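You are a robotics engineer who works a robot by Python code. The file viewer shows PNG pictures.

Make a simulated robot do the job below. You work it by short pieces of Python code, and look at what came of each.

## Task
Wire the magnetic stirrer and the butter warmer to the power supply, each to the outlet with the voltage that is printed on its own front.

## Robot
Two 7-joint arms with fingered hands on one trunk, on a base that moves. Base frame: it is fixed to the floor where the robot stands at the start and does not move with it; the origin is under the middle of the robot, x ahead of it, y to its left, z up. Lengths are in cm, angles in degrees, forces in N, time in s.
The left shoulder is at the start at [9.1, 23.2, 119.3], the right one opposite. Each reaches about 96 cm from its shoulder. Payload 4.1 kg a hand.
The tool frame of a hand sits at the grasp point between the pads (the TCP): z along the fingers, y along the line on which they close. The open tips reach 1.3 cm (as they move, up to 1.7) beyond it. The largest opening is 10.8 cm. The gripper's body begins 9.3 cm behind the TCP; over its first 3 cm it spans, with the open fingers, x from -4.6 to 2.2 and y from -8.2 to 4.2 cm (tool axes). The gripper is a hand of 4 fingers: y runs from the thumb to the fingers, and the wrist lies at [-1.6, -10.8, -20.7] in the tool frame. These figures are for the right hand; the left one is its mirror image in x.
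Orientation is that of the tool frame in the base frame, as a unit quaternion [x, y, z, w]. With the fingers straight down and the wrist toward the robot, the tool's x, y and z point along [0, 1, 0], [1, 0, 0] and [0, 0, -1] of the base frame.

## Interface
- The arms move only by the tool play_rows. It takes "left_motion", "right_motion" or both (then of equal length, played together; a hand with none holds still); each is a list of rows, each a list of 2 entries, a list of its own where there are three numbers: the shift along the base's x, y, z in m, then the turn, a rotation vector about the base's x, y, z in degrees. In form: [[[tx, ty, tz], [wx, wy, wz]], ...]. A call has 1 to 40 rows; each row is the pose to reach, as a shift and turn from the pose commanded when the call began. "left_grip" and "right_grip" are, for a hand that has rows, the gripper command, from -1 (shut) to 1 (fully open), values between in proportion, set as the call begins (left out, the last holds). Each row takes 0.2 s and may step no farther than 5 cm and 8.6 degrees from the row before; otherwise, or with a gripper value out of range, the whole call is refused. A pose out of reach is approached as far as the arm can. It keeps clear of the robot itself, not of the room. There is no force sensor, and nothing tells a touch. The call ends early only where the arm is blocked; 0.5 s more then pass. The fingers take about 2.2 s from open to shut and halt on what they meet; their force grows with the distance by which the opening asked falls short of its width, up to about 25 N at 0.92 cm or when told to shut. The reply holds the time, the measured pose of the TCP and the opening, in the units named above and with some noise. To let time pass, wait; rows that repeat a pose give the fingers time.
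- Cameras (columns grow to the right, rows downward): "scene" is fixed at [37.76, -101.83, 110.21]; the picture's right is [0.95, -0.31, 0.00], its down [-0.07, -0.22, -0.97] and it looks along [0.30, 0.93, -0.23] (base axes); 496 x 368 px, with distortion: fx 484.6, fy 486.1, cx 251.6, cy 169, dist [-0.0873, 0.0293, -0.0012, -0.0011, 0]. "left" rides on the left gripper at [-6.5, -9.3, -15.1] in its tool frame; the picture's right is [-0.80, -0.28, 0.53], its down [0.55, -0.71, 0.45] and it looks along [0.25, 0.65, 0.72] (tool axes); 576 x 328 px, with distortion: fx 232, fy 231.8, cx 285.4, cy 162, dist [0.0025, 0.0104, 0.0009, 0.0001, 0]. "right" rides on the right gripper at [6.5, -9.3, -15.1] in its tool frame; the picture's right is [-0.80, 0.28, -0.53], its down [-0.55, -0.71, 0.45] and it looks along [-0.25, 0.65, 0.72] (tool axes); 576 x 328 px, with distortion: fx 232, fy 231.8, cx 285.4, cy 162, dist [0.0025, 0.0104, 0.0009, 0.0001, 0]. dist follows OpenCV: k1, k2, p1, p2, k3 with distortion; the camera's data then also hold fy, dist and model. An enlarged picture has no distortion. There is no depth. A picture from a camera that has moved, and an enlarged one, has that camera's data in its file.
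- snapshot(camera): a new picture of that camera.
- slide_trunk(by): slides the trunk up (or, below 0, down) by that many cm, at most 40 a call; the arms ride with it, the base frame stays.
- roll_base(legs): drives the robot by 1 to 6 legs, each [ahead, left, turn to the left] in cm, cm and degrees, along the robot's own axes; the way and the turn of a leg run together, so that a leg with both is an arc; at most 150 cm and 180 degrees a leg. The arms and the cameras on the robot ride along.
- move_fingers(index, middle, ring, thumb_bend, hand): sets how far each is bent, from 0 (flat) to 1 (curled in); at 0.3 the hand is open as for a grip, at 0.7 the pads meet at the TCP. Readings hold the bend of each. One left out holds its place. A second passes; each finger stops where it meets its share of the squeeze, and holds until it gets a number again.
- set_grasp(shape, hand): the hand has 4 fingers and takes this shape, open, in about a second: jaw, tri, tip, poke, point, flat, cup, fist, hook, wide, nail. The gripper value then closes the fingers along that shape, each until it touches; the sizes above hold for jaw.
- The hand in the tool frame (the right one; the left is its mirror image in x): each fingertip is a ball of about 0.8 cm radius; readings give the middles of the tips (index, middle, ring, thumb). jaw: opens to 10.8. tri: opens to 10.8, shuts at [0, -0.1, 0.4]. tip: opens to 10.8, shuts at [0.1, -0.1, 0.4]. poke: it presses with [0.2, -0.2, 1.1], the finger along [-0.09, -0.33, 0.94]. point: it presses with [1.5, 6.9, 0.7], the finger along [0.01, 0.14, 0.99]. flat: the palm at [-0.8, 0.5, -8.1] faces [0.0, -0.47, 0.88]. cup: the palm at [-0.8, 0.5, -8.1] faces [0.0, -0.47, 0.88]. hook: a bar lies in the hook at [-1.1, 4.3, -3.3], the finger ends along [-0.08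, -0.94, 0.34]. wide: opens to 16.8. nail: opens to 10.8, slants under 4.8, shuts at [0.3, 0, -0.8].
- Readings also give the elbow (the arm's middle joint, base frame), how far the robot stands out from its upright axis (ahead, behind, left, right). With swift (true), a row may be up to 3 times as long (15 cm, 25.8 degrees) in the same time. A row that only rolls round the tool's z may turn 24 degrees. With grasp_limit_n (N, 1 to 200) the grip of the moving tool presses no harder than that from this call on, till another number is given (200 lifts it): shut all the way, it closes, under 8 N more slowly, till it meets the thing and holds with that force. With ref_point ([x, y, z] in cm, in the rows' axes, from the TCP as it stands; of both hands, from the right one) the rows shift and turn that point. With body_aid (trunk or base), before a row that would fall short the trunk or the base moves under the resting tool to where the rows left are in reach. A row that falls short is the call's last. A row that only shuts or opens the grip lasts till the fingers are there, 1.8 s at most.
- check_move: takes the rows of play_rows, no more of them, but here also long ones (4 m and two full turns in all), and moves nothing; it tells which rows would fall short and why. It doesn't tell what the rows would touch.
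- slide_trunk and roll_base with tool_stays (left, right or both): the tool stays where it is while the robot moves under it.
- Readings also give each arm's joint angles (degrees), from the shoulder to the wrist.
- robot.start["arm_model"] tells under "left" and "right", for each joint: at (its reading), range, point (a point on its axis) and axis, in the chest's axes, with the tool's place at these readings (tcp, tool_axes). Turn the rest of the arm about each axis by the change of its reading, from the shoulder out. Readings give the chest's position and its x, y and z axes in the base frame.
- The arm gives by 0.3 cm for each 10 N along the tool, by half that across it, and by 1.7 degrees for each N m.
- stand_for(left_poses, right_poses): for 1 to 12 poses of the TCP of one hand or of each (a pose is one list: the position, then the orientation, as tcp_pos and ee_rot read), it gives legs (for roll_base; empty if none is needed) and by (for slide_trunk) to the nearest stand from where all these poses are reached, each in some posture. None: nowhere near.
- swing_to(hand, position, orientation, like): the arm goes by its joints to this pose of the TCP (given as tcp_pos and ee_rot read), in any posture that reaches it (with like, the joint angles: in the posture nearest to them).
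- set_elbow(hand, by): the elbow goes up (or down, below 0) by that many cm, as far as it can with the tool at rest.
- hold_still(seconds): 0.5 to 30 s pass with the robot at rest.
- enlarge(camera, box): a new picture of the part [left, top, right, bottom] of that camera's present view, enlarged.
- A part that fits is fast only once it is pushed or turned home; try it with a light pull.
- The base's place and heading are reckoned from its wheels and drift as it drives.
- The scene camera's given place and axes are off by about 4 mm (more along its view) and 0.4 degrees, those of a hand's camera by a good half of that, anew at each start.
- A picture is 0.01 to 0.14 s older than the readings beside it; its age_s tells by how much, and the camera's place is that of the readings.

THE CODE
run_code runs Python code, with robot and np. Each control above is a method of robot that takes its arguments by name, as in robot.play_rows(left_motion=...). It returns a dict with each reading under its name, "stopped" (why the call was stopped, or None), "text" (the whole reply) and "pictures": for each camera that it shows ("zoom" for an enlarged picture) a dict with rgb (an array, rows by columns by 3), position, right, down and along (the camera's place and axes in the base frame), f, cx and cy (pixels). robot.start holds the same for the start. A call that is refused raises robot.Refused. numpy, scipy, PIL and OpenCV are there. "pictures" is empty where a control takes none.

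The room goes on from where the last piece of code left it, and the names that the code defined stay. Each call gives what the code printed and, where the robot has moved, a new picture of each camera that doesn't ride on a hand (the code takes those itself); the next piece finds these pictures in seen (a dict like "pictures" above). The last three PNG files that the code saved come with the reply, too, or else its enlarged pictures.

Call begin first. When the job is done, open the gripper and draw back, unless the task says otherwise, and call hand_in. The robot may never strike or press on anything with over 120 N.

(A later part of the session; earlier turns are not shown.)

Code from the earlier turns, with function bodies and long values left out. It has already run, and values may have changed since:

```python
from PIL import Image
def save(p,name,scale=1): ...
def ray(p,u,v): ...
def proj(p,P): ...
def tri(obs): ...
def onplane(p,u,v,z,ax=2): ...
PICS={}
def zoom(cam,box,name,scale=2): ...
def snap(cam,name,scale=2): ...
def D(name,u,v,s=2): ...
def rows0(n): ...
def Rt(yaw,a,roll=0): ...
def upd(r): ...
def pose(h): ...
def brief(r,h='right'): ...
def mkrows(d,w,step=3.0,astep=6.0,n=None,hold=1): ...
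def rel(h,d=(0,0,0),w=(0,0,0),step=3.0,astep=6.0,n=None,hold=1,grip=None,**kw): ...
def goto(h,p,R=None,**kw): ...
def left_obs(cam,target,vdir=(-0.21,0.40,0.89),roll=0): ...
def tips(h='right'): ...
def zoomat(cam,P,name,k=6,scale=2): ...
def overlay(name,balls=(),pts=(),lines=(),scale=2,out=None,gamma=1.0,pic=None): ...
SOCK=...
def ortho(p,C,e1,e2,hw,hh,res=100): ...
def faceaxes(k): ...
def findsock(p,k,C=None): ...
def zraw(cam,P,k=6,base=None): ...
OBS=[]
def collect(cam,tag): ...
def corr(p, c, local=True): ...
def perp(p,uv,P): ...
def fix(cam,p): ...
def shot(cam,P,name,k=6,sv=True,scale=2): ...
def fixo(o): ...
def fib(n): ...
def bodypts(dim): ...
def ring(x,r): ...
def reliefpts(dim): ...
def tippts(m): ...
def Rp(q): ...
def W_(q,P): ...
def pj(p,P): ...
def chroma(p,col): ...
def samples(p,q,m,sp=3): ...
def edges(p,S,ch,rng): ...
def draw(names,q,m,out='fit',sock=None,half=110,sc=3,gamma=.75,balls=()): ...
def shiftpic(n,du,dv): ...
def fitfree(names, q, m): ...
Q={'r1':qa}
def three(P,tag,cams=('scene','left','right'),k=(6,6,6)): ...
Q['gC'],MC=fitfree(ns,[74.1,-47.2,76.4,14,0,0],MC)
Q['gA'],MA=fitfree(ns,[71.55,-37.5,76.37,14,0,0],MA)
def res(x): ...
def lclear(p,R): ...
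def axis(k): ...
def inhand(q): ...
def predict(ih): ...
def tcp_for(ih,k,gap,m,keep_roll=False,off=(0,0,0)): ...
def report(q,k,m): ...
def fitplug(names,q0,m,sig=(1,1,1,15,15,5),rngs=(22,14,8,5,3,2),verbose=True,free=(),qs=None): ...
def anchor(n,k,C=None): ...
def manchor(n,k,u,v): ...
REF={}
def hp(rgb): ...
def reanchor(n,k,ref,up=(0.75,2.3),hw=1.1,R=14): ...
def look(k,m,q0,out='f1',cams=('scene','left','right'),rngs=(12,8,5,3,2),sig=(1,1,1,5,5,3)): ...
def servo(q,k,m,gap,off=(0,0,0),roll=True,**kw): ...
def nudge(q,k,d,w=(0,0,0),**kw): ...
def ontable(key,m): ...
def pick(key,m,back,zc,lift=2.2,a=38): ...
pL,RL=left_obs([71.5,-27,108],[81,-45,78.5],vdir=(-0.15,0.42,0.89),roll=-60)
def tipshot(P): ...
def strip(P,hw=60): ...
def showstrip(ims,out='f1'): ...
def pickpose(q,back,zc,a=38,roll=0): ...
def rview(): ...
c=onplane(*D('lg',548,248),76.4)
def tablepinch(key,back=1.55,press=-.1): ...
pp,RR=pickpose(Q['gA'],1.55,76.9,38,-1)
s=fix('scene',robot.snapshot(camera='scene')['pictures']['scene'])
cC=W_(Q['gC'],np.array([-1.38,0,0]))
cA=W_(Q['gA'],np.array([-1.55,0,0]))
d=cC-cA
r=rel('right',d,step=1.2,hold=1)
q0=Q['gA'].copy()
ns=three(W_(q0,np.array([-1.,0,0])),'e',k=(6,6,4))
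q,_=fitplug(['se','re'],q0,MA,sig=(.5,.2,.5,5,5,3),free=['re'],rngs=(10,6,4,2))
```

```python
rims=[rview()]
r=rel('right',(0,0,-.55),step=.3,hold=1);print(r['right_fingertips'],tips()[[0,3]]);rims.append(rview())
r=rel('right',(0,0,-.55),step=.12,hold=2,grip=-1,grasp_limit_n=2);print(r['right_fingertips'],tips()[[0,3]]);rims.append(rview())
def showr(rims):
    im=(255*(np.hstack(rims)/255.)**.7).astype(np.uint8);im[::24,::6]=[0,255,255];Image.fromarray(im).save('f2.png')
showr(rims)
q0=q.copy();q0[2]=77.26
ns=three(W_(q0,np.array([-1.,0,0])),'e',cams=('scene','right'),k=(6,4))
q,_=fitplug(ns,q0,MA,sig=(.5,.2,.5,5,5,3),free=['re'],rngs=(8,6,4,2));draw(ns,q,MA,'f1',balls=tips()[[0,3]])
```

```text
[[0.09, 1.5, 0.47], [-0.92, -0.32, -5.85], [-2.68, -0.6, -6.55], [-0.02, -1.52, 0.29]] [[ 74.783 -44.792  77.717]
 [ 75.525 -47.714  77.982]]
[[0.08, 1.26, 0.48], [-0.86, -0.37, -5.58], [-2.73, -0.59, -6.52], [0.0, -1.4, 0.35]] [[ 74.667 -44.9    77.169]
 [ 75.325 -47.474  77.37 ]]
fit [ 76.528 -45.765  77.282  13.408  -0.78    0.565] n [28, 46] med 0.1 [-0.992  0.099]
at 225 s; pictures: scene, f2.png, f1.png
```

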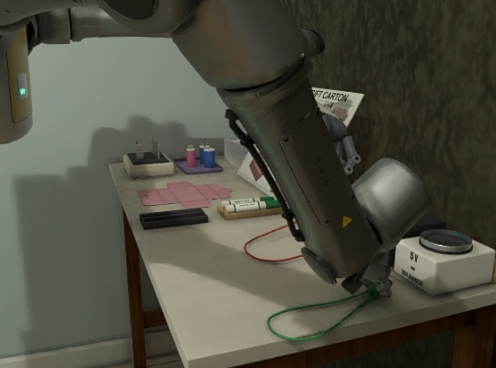

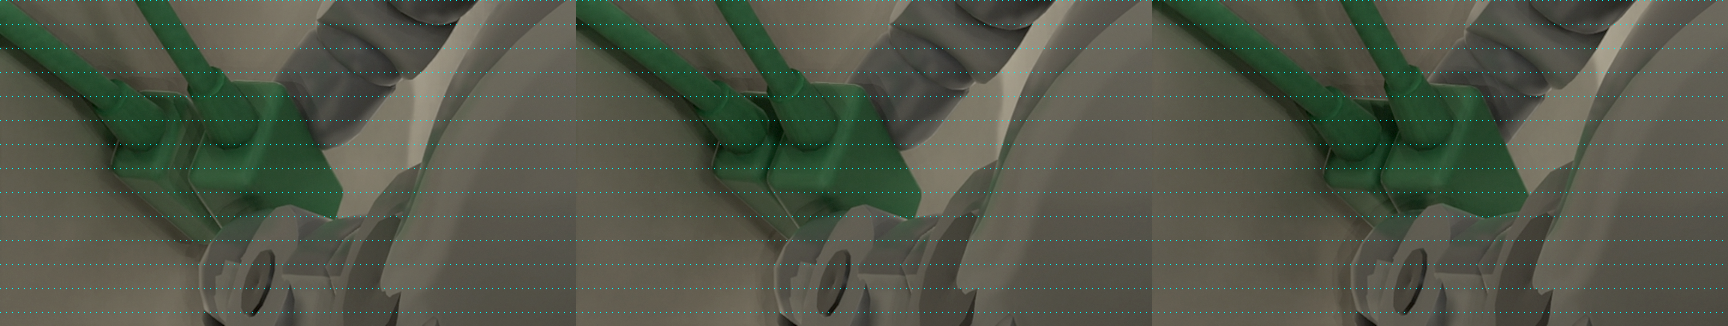

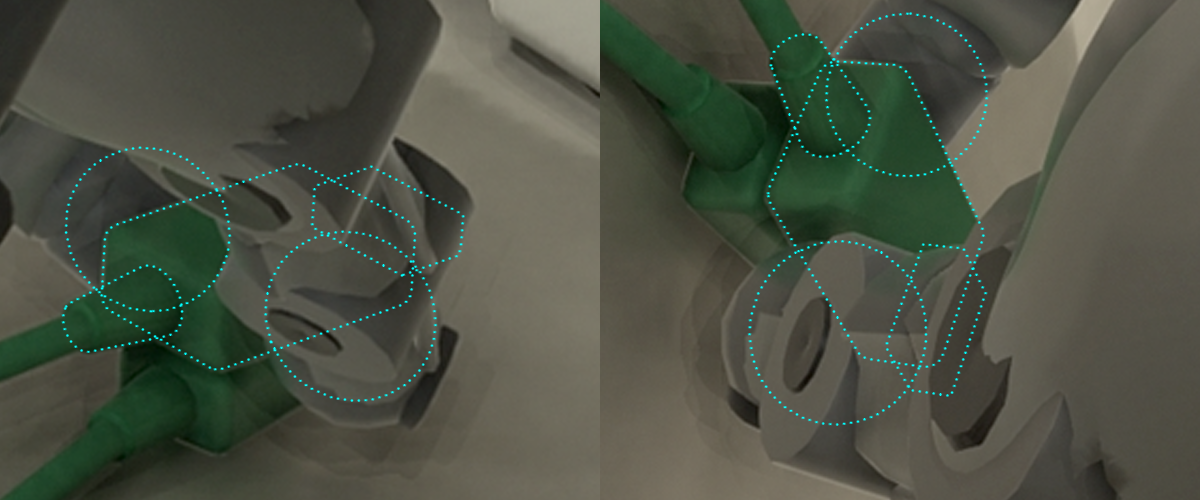

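```python
r=rel('right',n=1,hold=4,grip=-1,grasp_limit_n=22);print(r['right_fingertips'])
r=rel('right',(0,0,1.5),step=.5,hold=2);print(r['right_fingertips'])
pL2,RL2=left_obs([71,-18.5,108],[80.5,-36.3,78.5],vdir=(-0.15,0.42,0.89),roll=-60);print(lclear(pL2,RL2))
r=goto('left',pL2,RL2,hold=3);brief(r,'left')
q0=q.copy();q0[2]+=1.4
ns=three(W_(q0,np.array([-1.,0,0])),'e',cams=('scene','right'),k=(6,4))
q,_=fitplug(ns,q0,MA,sig=(.5,.2,.5,5,5,3),free=['re'],rngs=(12,8,6,4,2));draw(ns,q,MA,'f1',balls=tips()[[0,3]])
shot('left',SOCK['ps5']+[-.7,0,.5],'lref',6,sv=False);shot('scene',SOCK['ps5']+[-.7,0,.5],'sref',6,sv=False)
overlay('lref',pts=[SOCK['ps5']],gamma=.8);overlay('sref',pts=[SOCK['ps5']],gamma=.8)
```

```text
[[0.08, 1.26, 0.48], [-0.93, -0.19, -6.37], [-2.64, -0.52, -6.94], [0.02, -1.32, 0.41]]
[[0.08, 1.26, 0.48], [-0.93, -0.19, -6.37], [-2.64, -0.52, -6.94], [0.02, -1.17, 0.29]]
(4.5, array([ 69.2, -21.1,  87.3]), array([ 83. ,  -7.2, 104.4]))
t 228.8 stopped None left [75.57, -18.75, 89.79] [0.613, 0.745, -0.25, 0.08] w 0.0 j [86.9, 34.6, -84.6, 85.7, -107.6, 52.6, -84.0] elb [58.73, 22.02, 118.92]
fit [ 76.498 -45.813  78.817  12.17   -0.52   -0.602] n [51, 72] med 0.14 [1.933 0.852]
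at 229 s; pictures: scene, f1.png, lref_o.png, sref_o.png
```

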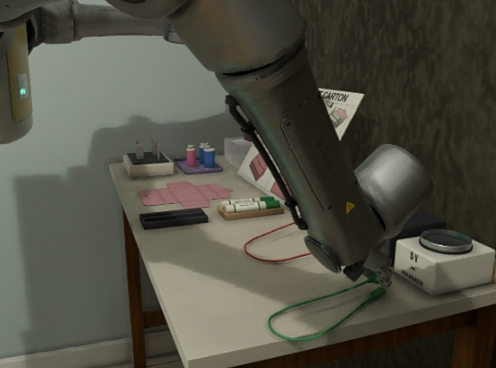

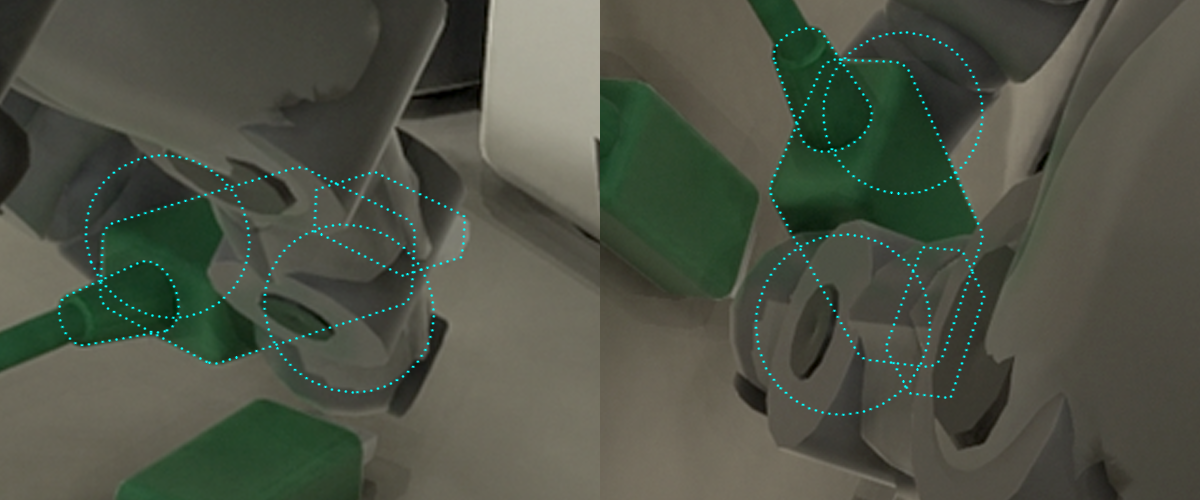

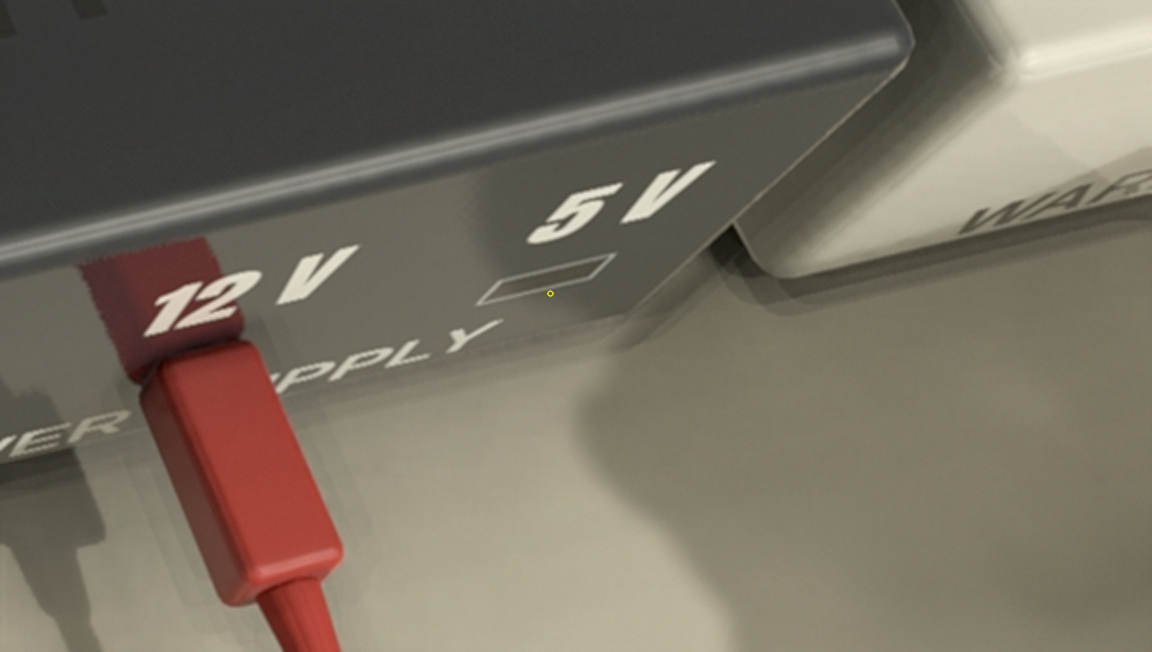

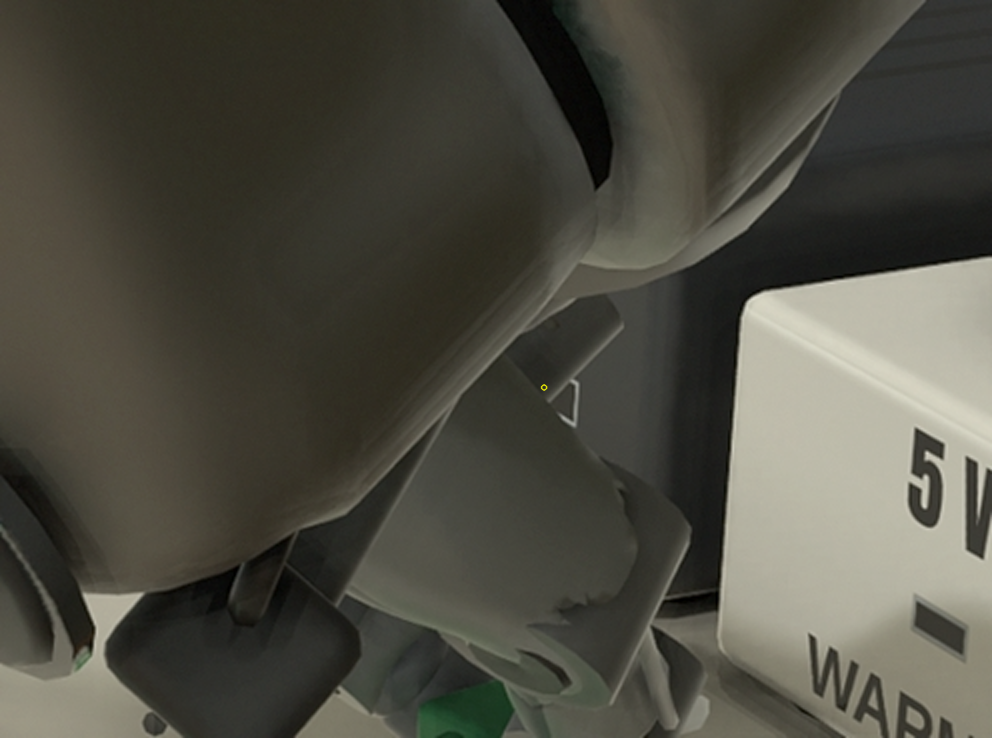

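```python
print(manchor('lref','ps5',545.7,279.2))
PICS['sref']=fix('scene',OBS[21]['p']);anchor('sref','ps5')
REF['ps5']={'s':PICS['sref'],'l':PICS['lref']}
IH=inhand(q);P,R=tcp_for(IH,'ps5',1.6,MA)
r=goto('right',P+[-1.5,-1,0],R,step=1.2,astep=3,hold=0)
r=goto('right',P,R,step=.6,hold=3);brief(r)
q=look('ps5',MA,predict(IH),rngs=(20,12,8,5,3,2))
```

```text
[-2.131 -6.939]
anchor sref [0.04  0.034] 0.99
t 232.0 stopped None right [77.3, -36.23, 78.96] [-0.046, 0.946, 0.016, 0.321] w 0.92 j [66.7, 71.0, -105.4, 103.3, 25.1, 5.9, -2.9] elb [43.74, -64.48, 116.04]
  re-anchor se [1.848 0.125] 0.98;  re-anchor le [-1.083 -7.879] 0.94;
fit [ 79.013 -36.161  78.738   2.733  -0.242  -0.253] n [46, 27, 72] med 0.19 [ 2.445 -4.204]
tip rel socket (in,left,up) [-1.643  0.03   0.012] yaw,pitch,roll err [ 0.13 -0.24 -0.25]
at 232 s; pictures: scene, f1.png
```

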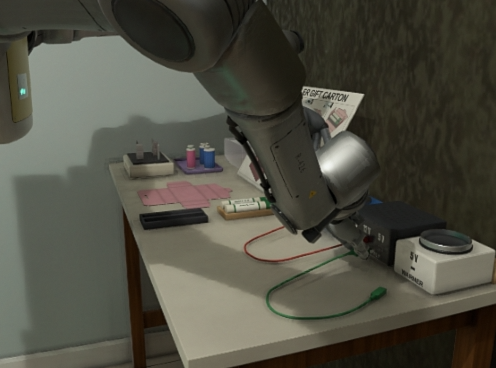

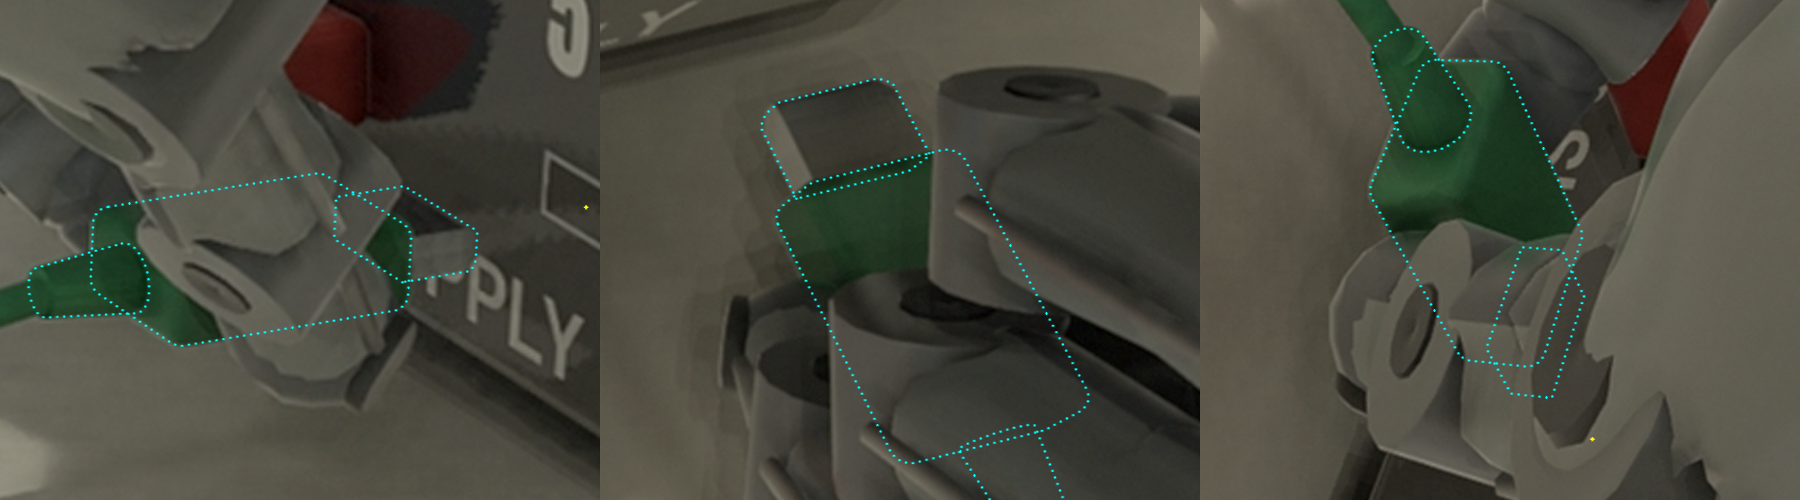

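```python
q0=nudge(q,'ps5',[1.45,-.02,-.01],step=.35);q=look('ps5',MA,q0)
```

```text
t 233.7 stopped None right [78.85, -36.22, 79.06] [-0.046, 0.946, 0.016, 0.321] w 0.92 j [68.7, 69.4, -107.4, 100.3, 25.8, 7.8, -2.0] elb [44.87, -63.82, 116.11]
  re-anchor se [ 1.641 -0.175] 0.86;  re-anchor le [-2.199 -7.185] 0.92;
fit [ 80.524 -36.19   78.765   2.743  -0.772  -0.276] n [46, 21, 70] med 0.18 [-9.06   0.242]
tip rel socket (in,left,up) [-0.135 -0.068  0.048] yaw,pitch,roll err [ 0.14 -0.77 -0.28]
at 234 s; pictures: scene, f1.png
```

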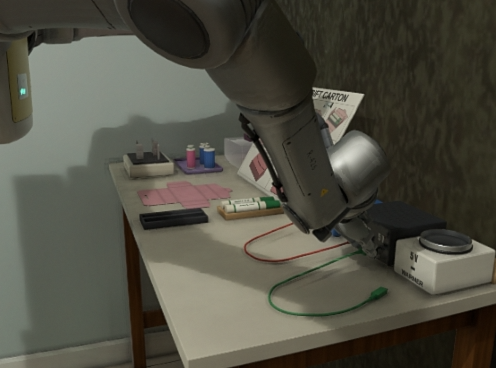

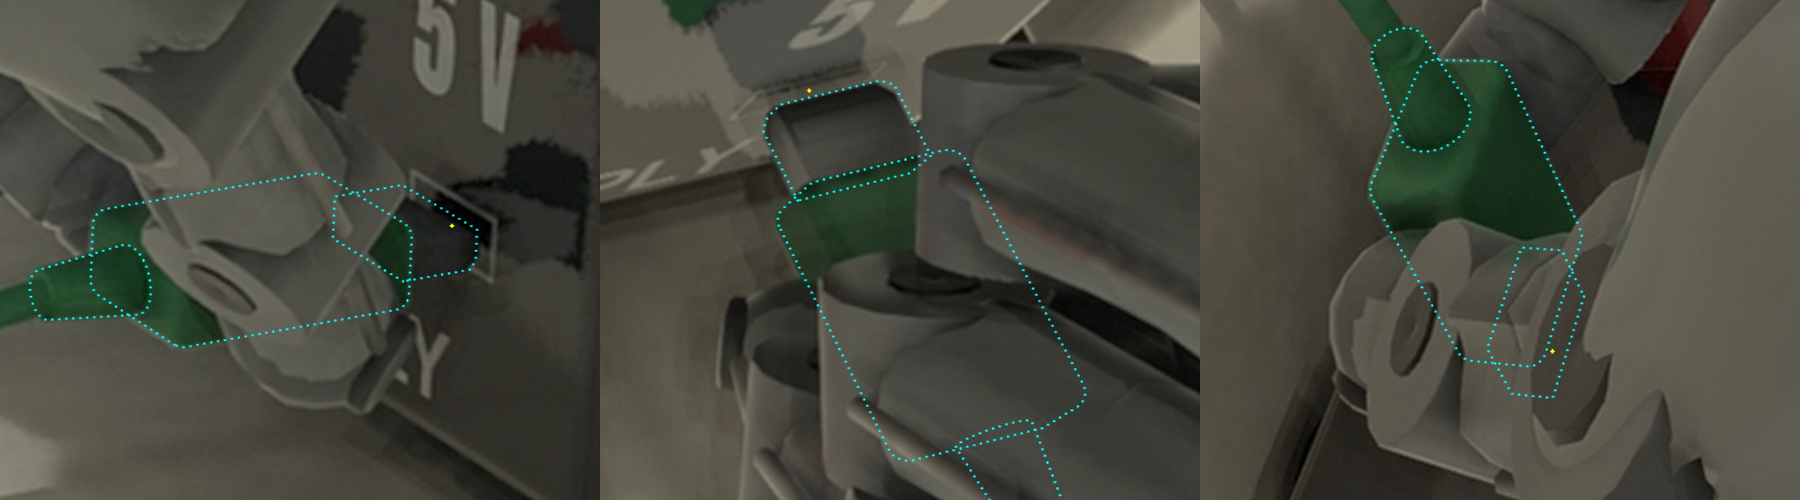

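```python
q0=nudge(q,'ps5',[.04,.06,-.05],hold=2)
q0=nudge(q0,'ps5',[.6,0,0]);q=look('ps5',MA,q0);print(inhand(q)[0])
```

```text
t 234.4 stopped None right [78.81, -36.17, 78.9] [-0.045, 0.945, 0.015, 0.322] w 0.92 j [68.5, 69.4, -107.2, 100.4, 25.8, 7.6, -2.0] elb [44.96, -63.66, 115.76]
t 236.3 stopped None right [79.31, -36.13, 78.95] [-0.045, 0.946, 0.015, 0.321] w 0.91 j [69.2, 68.7, -108.0, 99.2, 26.0, 8.3, -1.6] elb [45.32, -63.27, 116.22]
  re-anchor se [ 1.664 -0.121] 0.83;  re-anchor le [-1.916 -7.965] 0.46;
fit [ 80.899 -36.081  78.724   2.718  -1.194  -2.278] n [44, 26, 74] med 0.16 [ 3.277 -0.589]
tip rel socket (in,left,up) [0.244 0.023 0.014] yaw,pitch,roll err [ 0.12 -1.19 -2.28]
[-1.121 -0.102  1.144]
at 236 s; pictures: scene, f1.png
```

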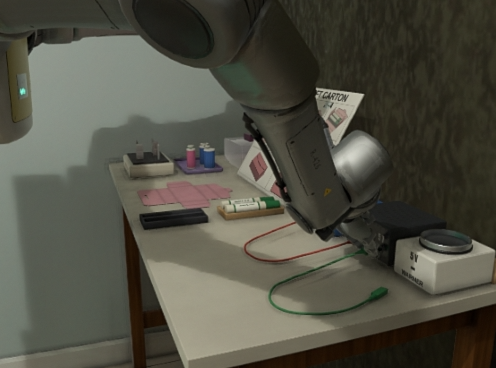

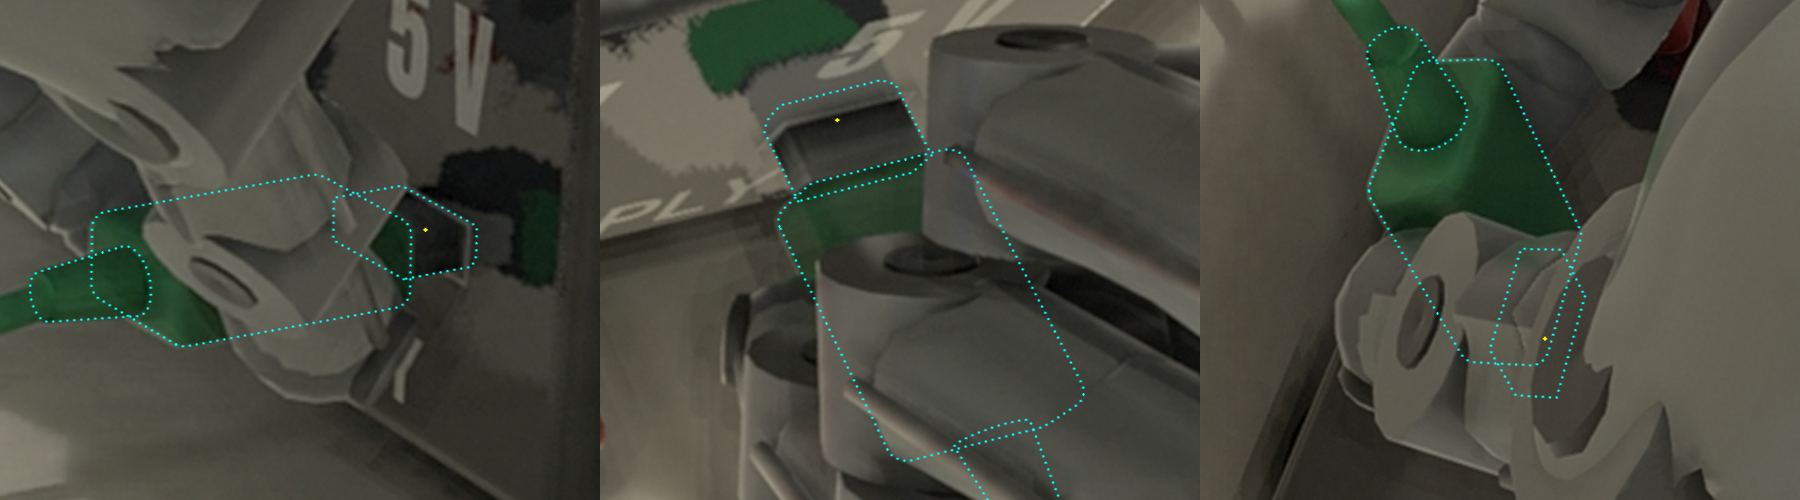

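```python
q0=nudge(q,'ps5',[.6,0,0]);q0[:3]=(q0[:3]+q[:3]+.3*axis('ps5'))/2;q=look('ps5',MA,q0);print(inhand(q)[0])
```

```text
t 238.0 stopped None right [79.59, -36.26, 78.81] [-0.046, 0.947, 0.016, 0.319] w 0.91 j [69.9, 68.1, -108.9, 98.2, 26.2, 9.1, -1.2] elb [45.68, -63.25, 116.14]
  re-anchor se [ 1.755 -0.195] 0.84;  re-anchor le [ -7.664 -10.889] 0.45;
fit [ 80.948 -36.098  78.681   5.129  -3.248  -1.762] n [44, 24, 80] med 0.14 [5.001 0.581]
tip rel socket (in,left,up) [0.291 0.042 0.003] yaw,pitch,roll err [ 2.53 -3.25 -1.76]
[-1.011  0.029  0.93 ]
at 238 s; pictures: scene, f1.png
```

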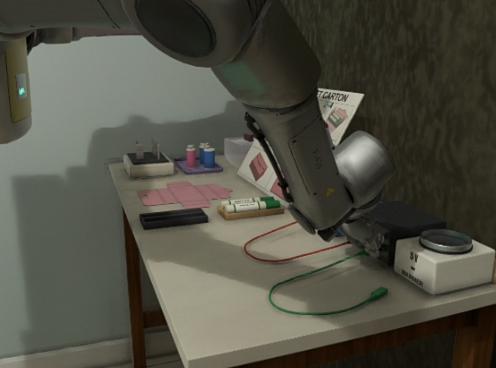

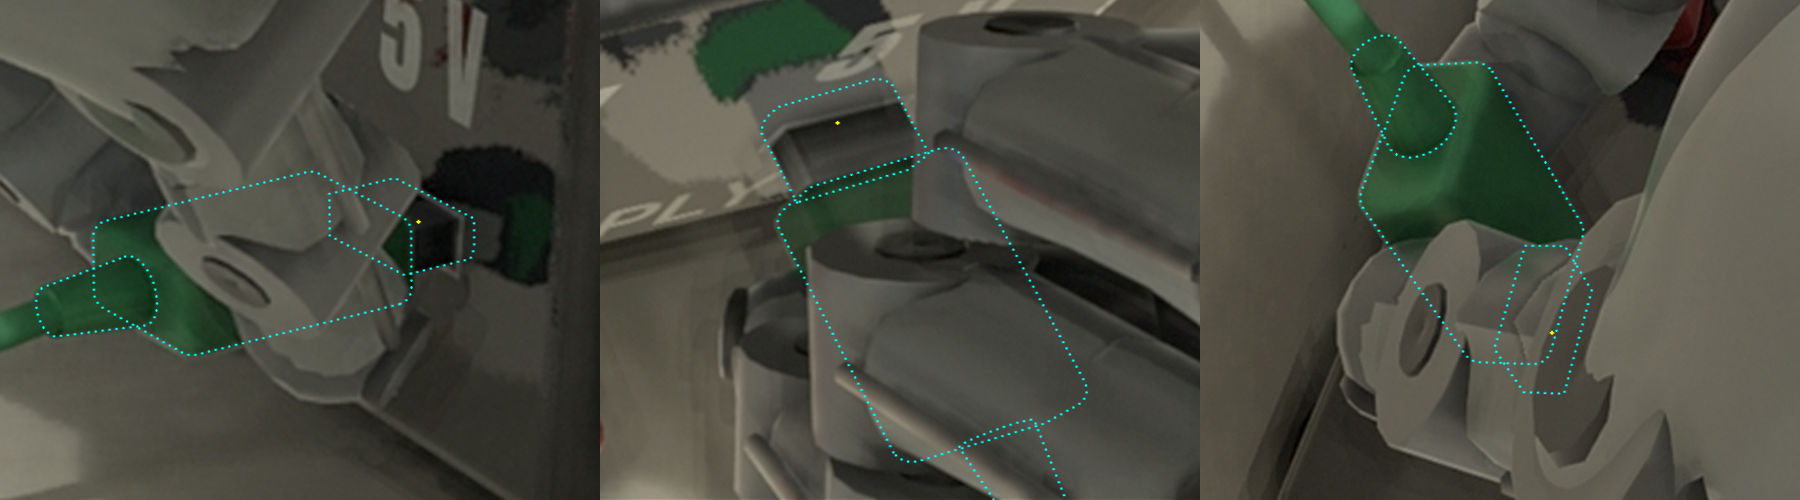

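```python
q0=nudge(q,'ps5',[0,.12,.15],hold=2,grip=-1,grasp_limit_n=30);q=look('ps5',MA,q,out='f2');print(inhand(q)[0])
q0=nudge(q,'ps5',[.25,.02,.03]);q=look('ps5',MA,q,rngs=(20,12,8,5,3,2));print(inhand(q)[0])
```

```text
t 238.9 stopped None right [79.76, -36.14, 79.01] [-0.045, 0.947, 0.015, 0.319] w 0.92 j [70.1, 68.1, -108.9, 98.4, 26.2, 8.8, -1.1] elb [45.6, -63.13, 116.36]
  re-anchor se [ 1.777 -0.164] 0.8;  re-anchor le [ -8.299 -10.276] 0.4;
fit [ 81.162 -36.07   78.745   1.808   0.175  -1.019] n [45, 24, 74] med 0.18 [5.803 2.989]
tip rel socket (in,left,up) [0.508 0.008 0.013] yaw,pitch,roll err [-0.79  0.18 -1.02]
[-0.957 -0.063  1.06 ]
t 240.0 stopped None right [79.75, -36.23, 79.07] [-0.045, 0.947, 0.015, 0.319] w 0.91 j [70.2, 67.9, -109.0, 98.2, 26.3, 8.9, -1.0] elb [46.06, -63.22, 116.45]
  re-anchor se [ 1.816 -0.256] 0.78;  re-anchor le [ -7.745 -10.697] 0.62;
fit [ 81.345 -36.047  78.767   1.78    0.12   -0.586] n [40, 23, 75] med 0.2 [-2.669  3.536]
tip rel socket (in,left,up) [0.692 0.023 0.036] yaw,pitch,roll err [-0.82  0.12 -0.59]
[-1.095  0.032  1.213]
at 240 s; pictures: scene, f2.png, f1.png
```

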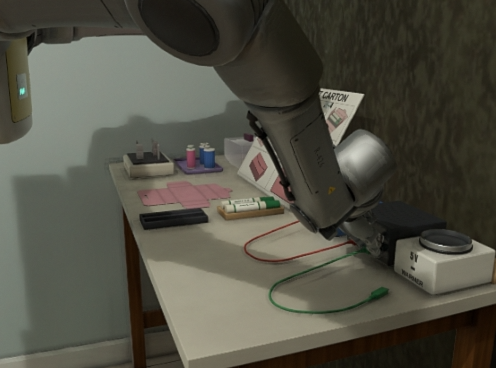

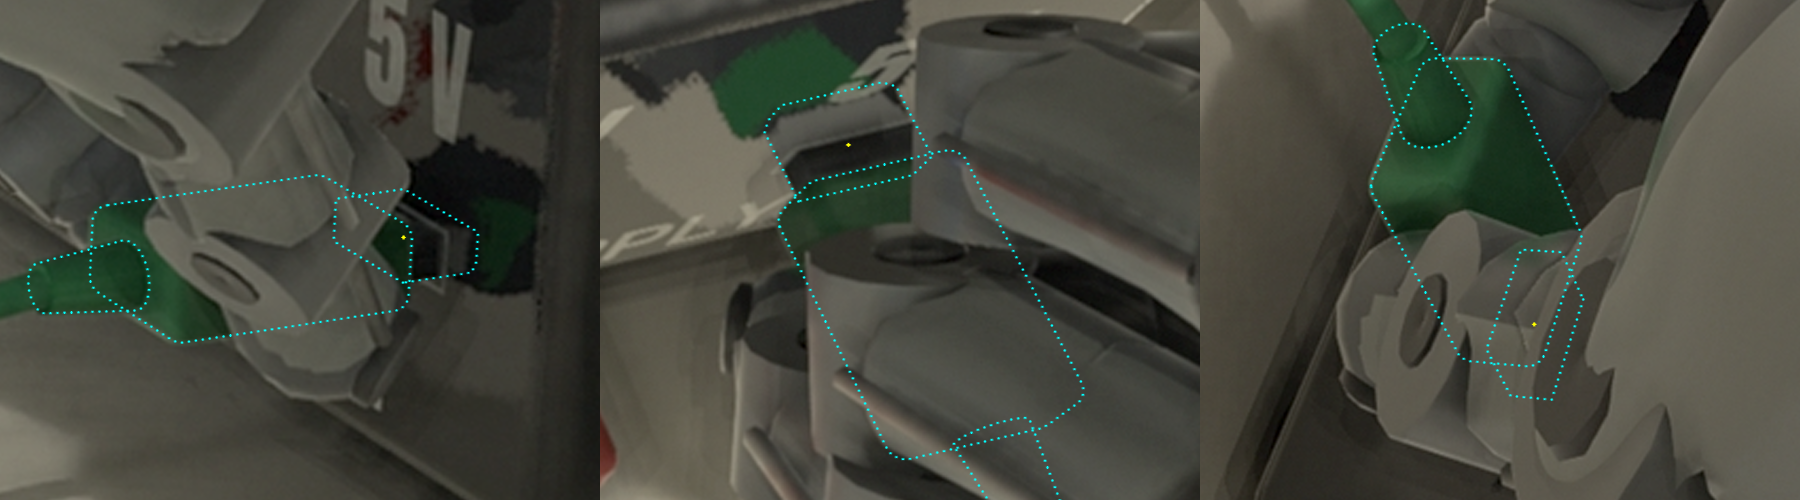

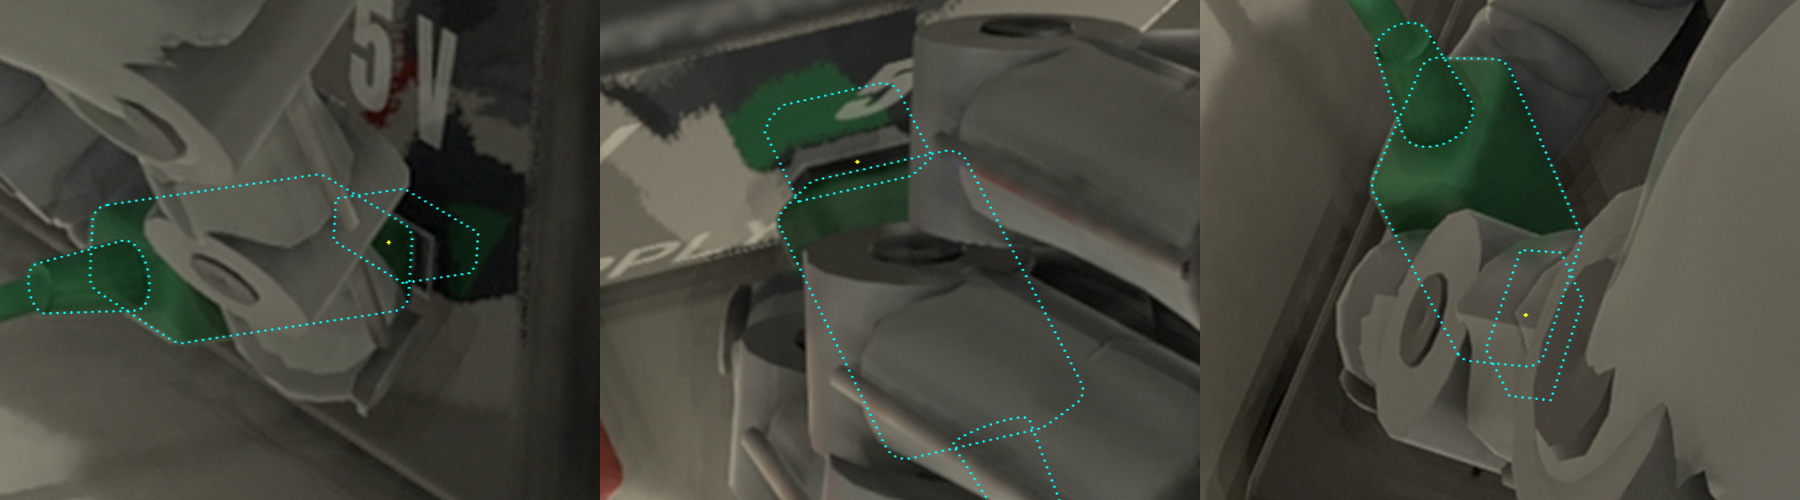

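```python
q0=nudge(q,'ps5',[.4,-.02,-.02]);q0=q.copy();q0[:3]+=.2*axis('ps5');q=look('ps5',MA,q0,out='f2');print(inhand(q)[0])
q0=nudge(q,'ps5',[.2,0,0]);q=look('ps5',MA,q);print(inhand(q)[0])
```

```text
t 241.3 stopped None right [80.02, -36.14, 78.99] [-0.046, 0.947, 0.015, 0.318] w 0.94 j [70.8, 67.4, -109.8, 97.2, 26.4, 9.7, -0.7] elb [46.03, -62.71, 116.25]
  re-anchor se [ 1.858 -0.534] 0.76;  re-anchor le [ -8.295 -10.224] 0.57;
fit [ 81.537 -36.055  78.745   3.446   0.077  -0.43 ] n [40, 5, 75] med 0.17 [-3.072  2.569]
tip rel socket (in,left,up) [0.883 0.032 0.014] yaw,pitch,roll err [ 0.85  0.08 -0.43]
[-1.062 -0.062  1.111]
t 242.8 stopped None right [80.07, -36.1, 78.97] [-0.046, 0.947, 0.016, 0.318] w 1.01 j [70.9, 67.2, -109.9, 97.0, 26.5, 9.8, -0.5] elb [46.16, -62.33, 116.41]
  re-anchor se [ 1.888 -0.988] 0.73;  re-anchor le [ -8.147 -10.047] 0.54;
fit [ 81.54  -36.058  78.723   3.386  -0.017  -0.401] n [40, 3, 77] med 0.16 [2.829 2.46 ]
tip rel socket (in,left,up) [ 0.886  0.028 -0.006] yaw,pitch,roll err [ 0.79 -0.02 -0.4 ]
[-1.021 -0.101  1.082]
at 243 s; pictures: scene, f2.png, f1.png
```

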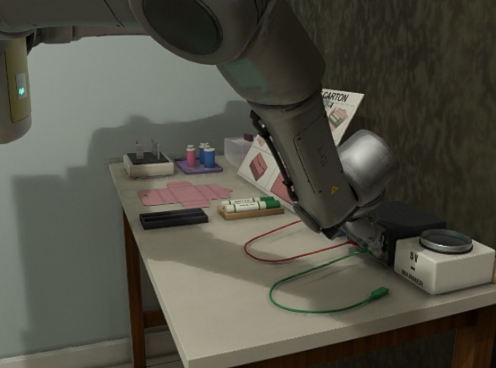

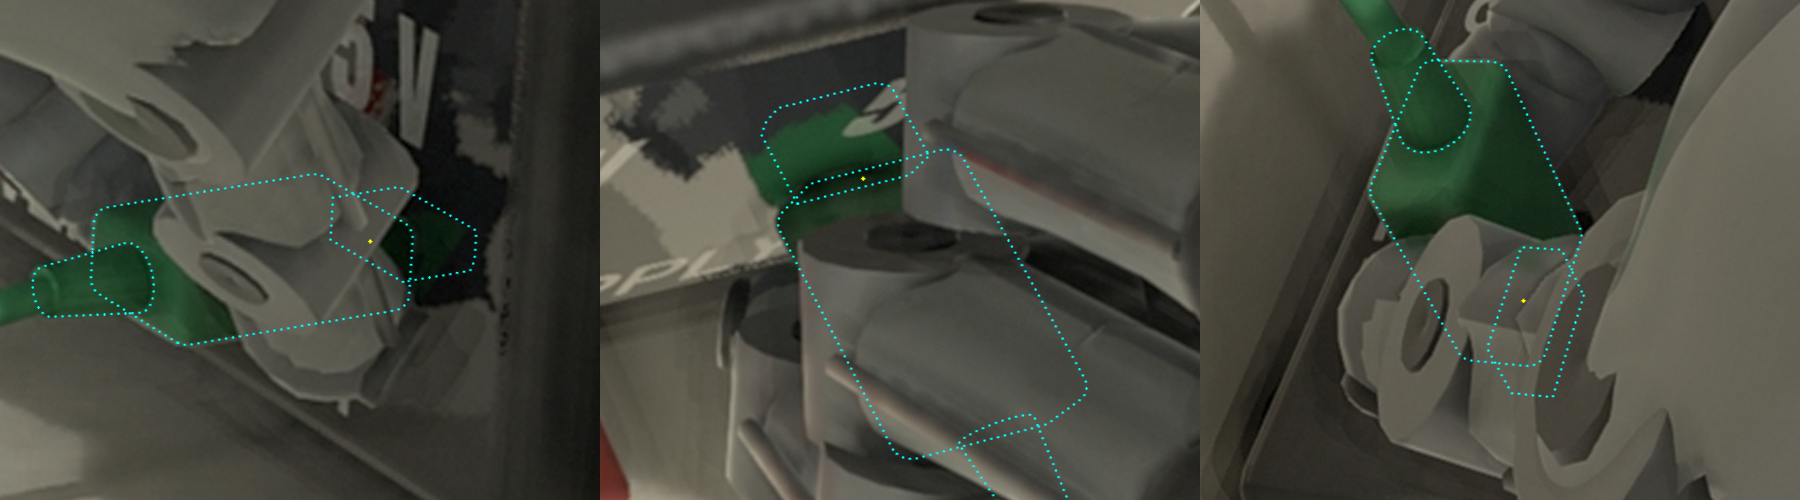

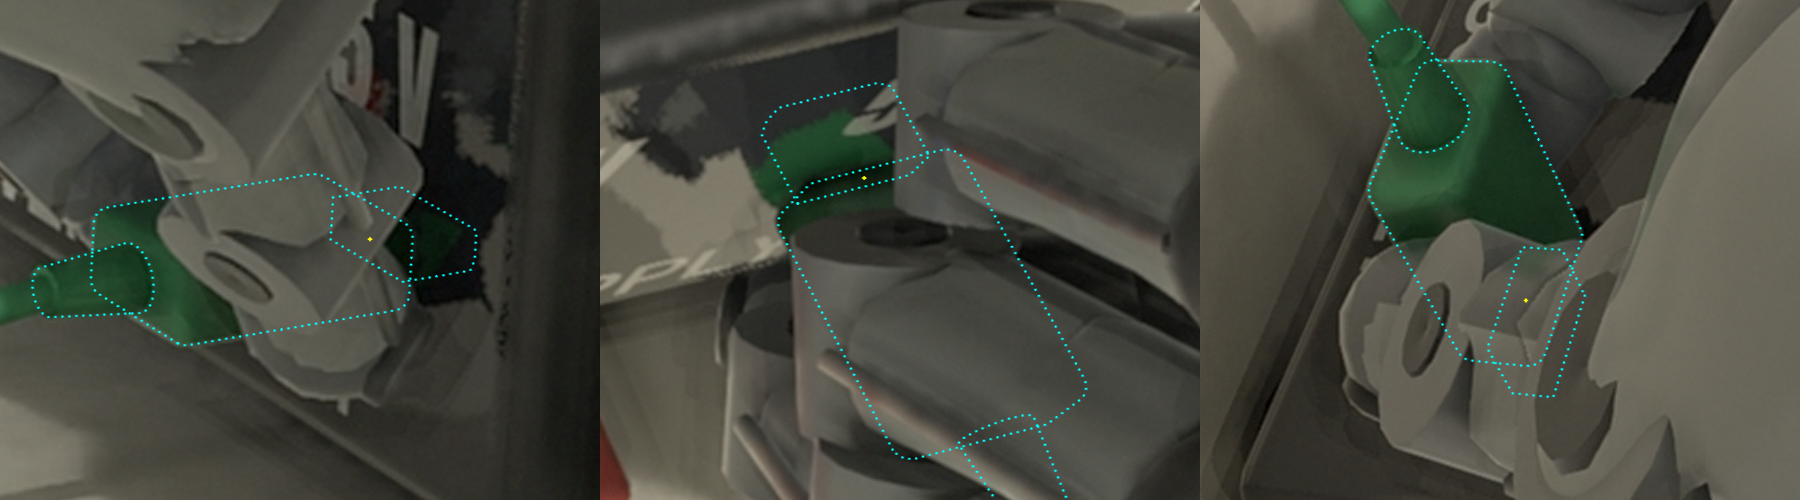

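```python
nudge(q,'ps5',[-1.25,0,0],step=.25);q=look('ps5',MA,q,out='f2',rngs=(8,5,3,2));print(inhand(q)[0])
nudge(q,'ps5',[.6,0,0],step=.2,hold=1);nudge(q,'ps5',[-.25,0,0],step=.2,hold=1)
r=rel('right',n=1,hold=4,grip=-0.6);brief(r);print(r['right_fingertips'])
r=rel('right',(-1.5,0,3.5),step=.6);r=rel('right',(-4,-1,2.5),step=2);brief(r)
q=look('ps5',MA,q,cams=('scene','left'),rngs=(8,5,3,2));Q['gA']=q
```

```text
t 244.9 stopped None right [80.04, -36.13, 79.02] [-0.045, 0.945, 0.015, 0.322] w 1.02 j [69.7, 68.2, -108.2, 98.4, 25.9, 8.6, -1.2] elb [45.62, -63.09, 116.23]
  re-anchor se [ 1.81  -0.335] 0.76;  re-anchor le [ -5.114 -12.054] 0.61;
fit [ 81.53  -36.053  78.751   3.373   1.226  -1.232] n [35, 6, 68] med 0.13 [3.722 2.353]
tip rel socket (in,left,up) [0.876 0.033 0.002] yaw,pitch,roll err [ 0.77  1.23 -1.23]
[-1.016 -0.065  1.123]
t 246.4 stopped None right [80.03, -36.02, 79.01] [-0.045, 0.946, 0.015, 0.322] w 0.93 j [70.4, 67.8, -109.1, 97.8, 26.1, 9.3, -0.8] elb [46.13, -62.99, 116.39]
t 247.5 stopped None right [80.0, -36.01, 79.01] [-0.046, 0.946, 0.015, 0.321] w 0.92 j [70.2, 67.9, -108.8, 98.1, 26.0, 9.0, -0.9] elb [45.85, -63.15, 116.29]
t 249.4 stopped None right [80.06, -36.07, 79.07] [-0.045, 0.946, 0.014, 0.321] w 2.09 j [70.2, 68.0, -108.8, 98.1, 26.0, 9.0, -0.9] elb [45.85, -63.15, 116.29]
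[[0.05, 1.91, 0.37], [-0.93, -0.49, -5.22], [-2.74, -0.78, -5.97], [-0.11, -2.02, 0.31]]
t 252.4 stopped None right [74.59, -37.06, 84.92] [-0.045, 0.946, 0.015, 0.321] w 2.09 j [75.2, 78.8, -111.2, 112.6, 22.6, 5.0, 2.0] elb [41.22, -66.35, 121.32]
  re-anchor se [ 1.711 -0.076] 0.92;  re-anchor le [ -5.17  -12.093] 0.94;
fit [ 81.562 -36.055  78.754   2.662   1.107  -0.299] n [81, 124] med 0.22 []
tip rel socket (in,left,up) [0.908 0.019 0.007] yaw,pitch,roll err [ 0.06  1.11 -0.3 ]
at 252 s; pictures: scene, f2.png, f1.png
```

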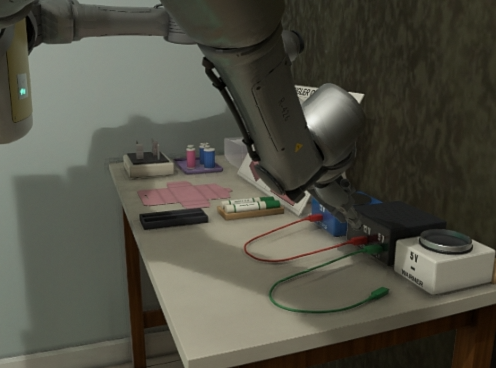

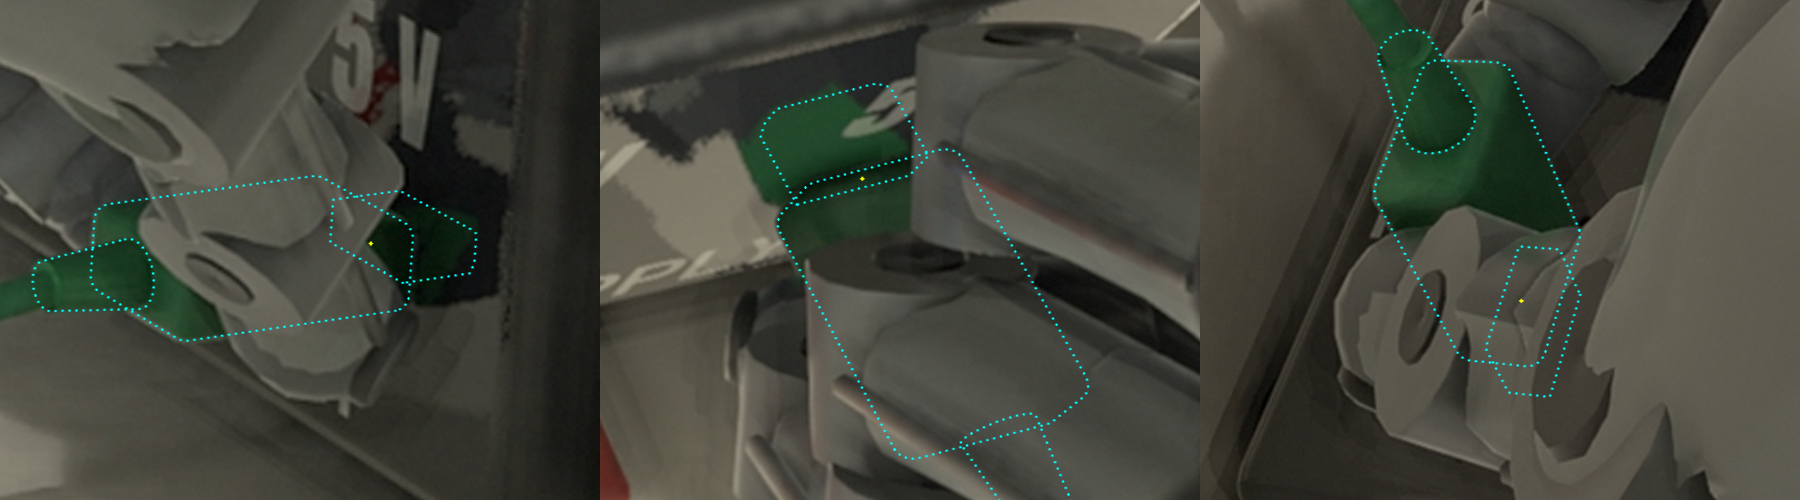

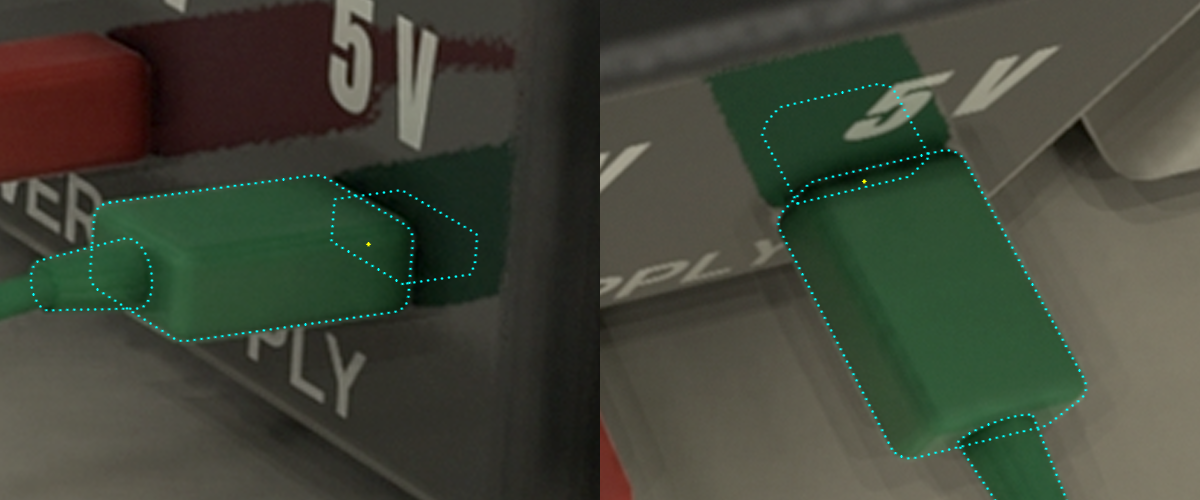

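```python
pp,RR=pickpose(Q['gC'],1.55,76.9,38,-1)
r=goto('right',pp+[0,0,5],RR,hold=2,grip=-.55);brief(r)
r=goto('left',pL,RL,hold=3);brief(r,'left')
Q['gC']=ontable('gC',MC)
shot('scene',[76,-50,76],'sg',6);shot('right',[75,-51,76],'rg',3)
```

```text
t 253.9 stopped None right [74.66, -46.27, 82.51] [-0.216, 0.92, 0.063, 0.322] w 2.27 j [79.2, 75.8, -126.1, 87.2, 10.4, 42.9, -2.1] elb [42.57, -65.38, 121.89]
t 256.2 stopped None left [76.04, -27.43, 89.67] [0.618, 0.741, -0.249, 0.079] w 0.0 j [88.7, 22.3, -83.8, 74.1, -107.3, 53.8, -84.2] elb [59.89, 13.65, 118.23]
fit [ 76.635 -45.719  76.356  21.616   0.002  -0.001] n [77, 124] med 0.22 [3.209 0.639]
at 256 s; pictures: scene, f1.png, sg.png, rg.png
```

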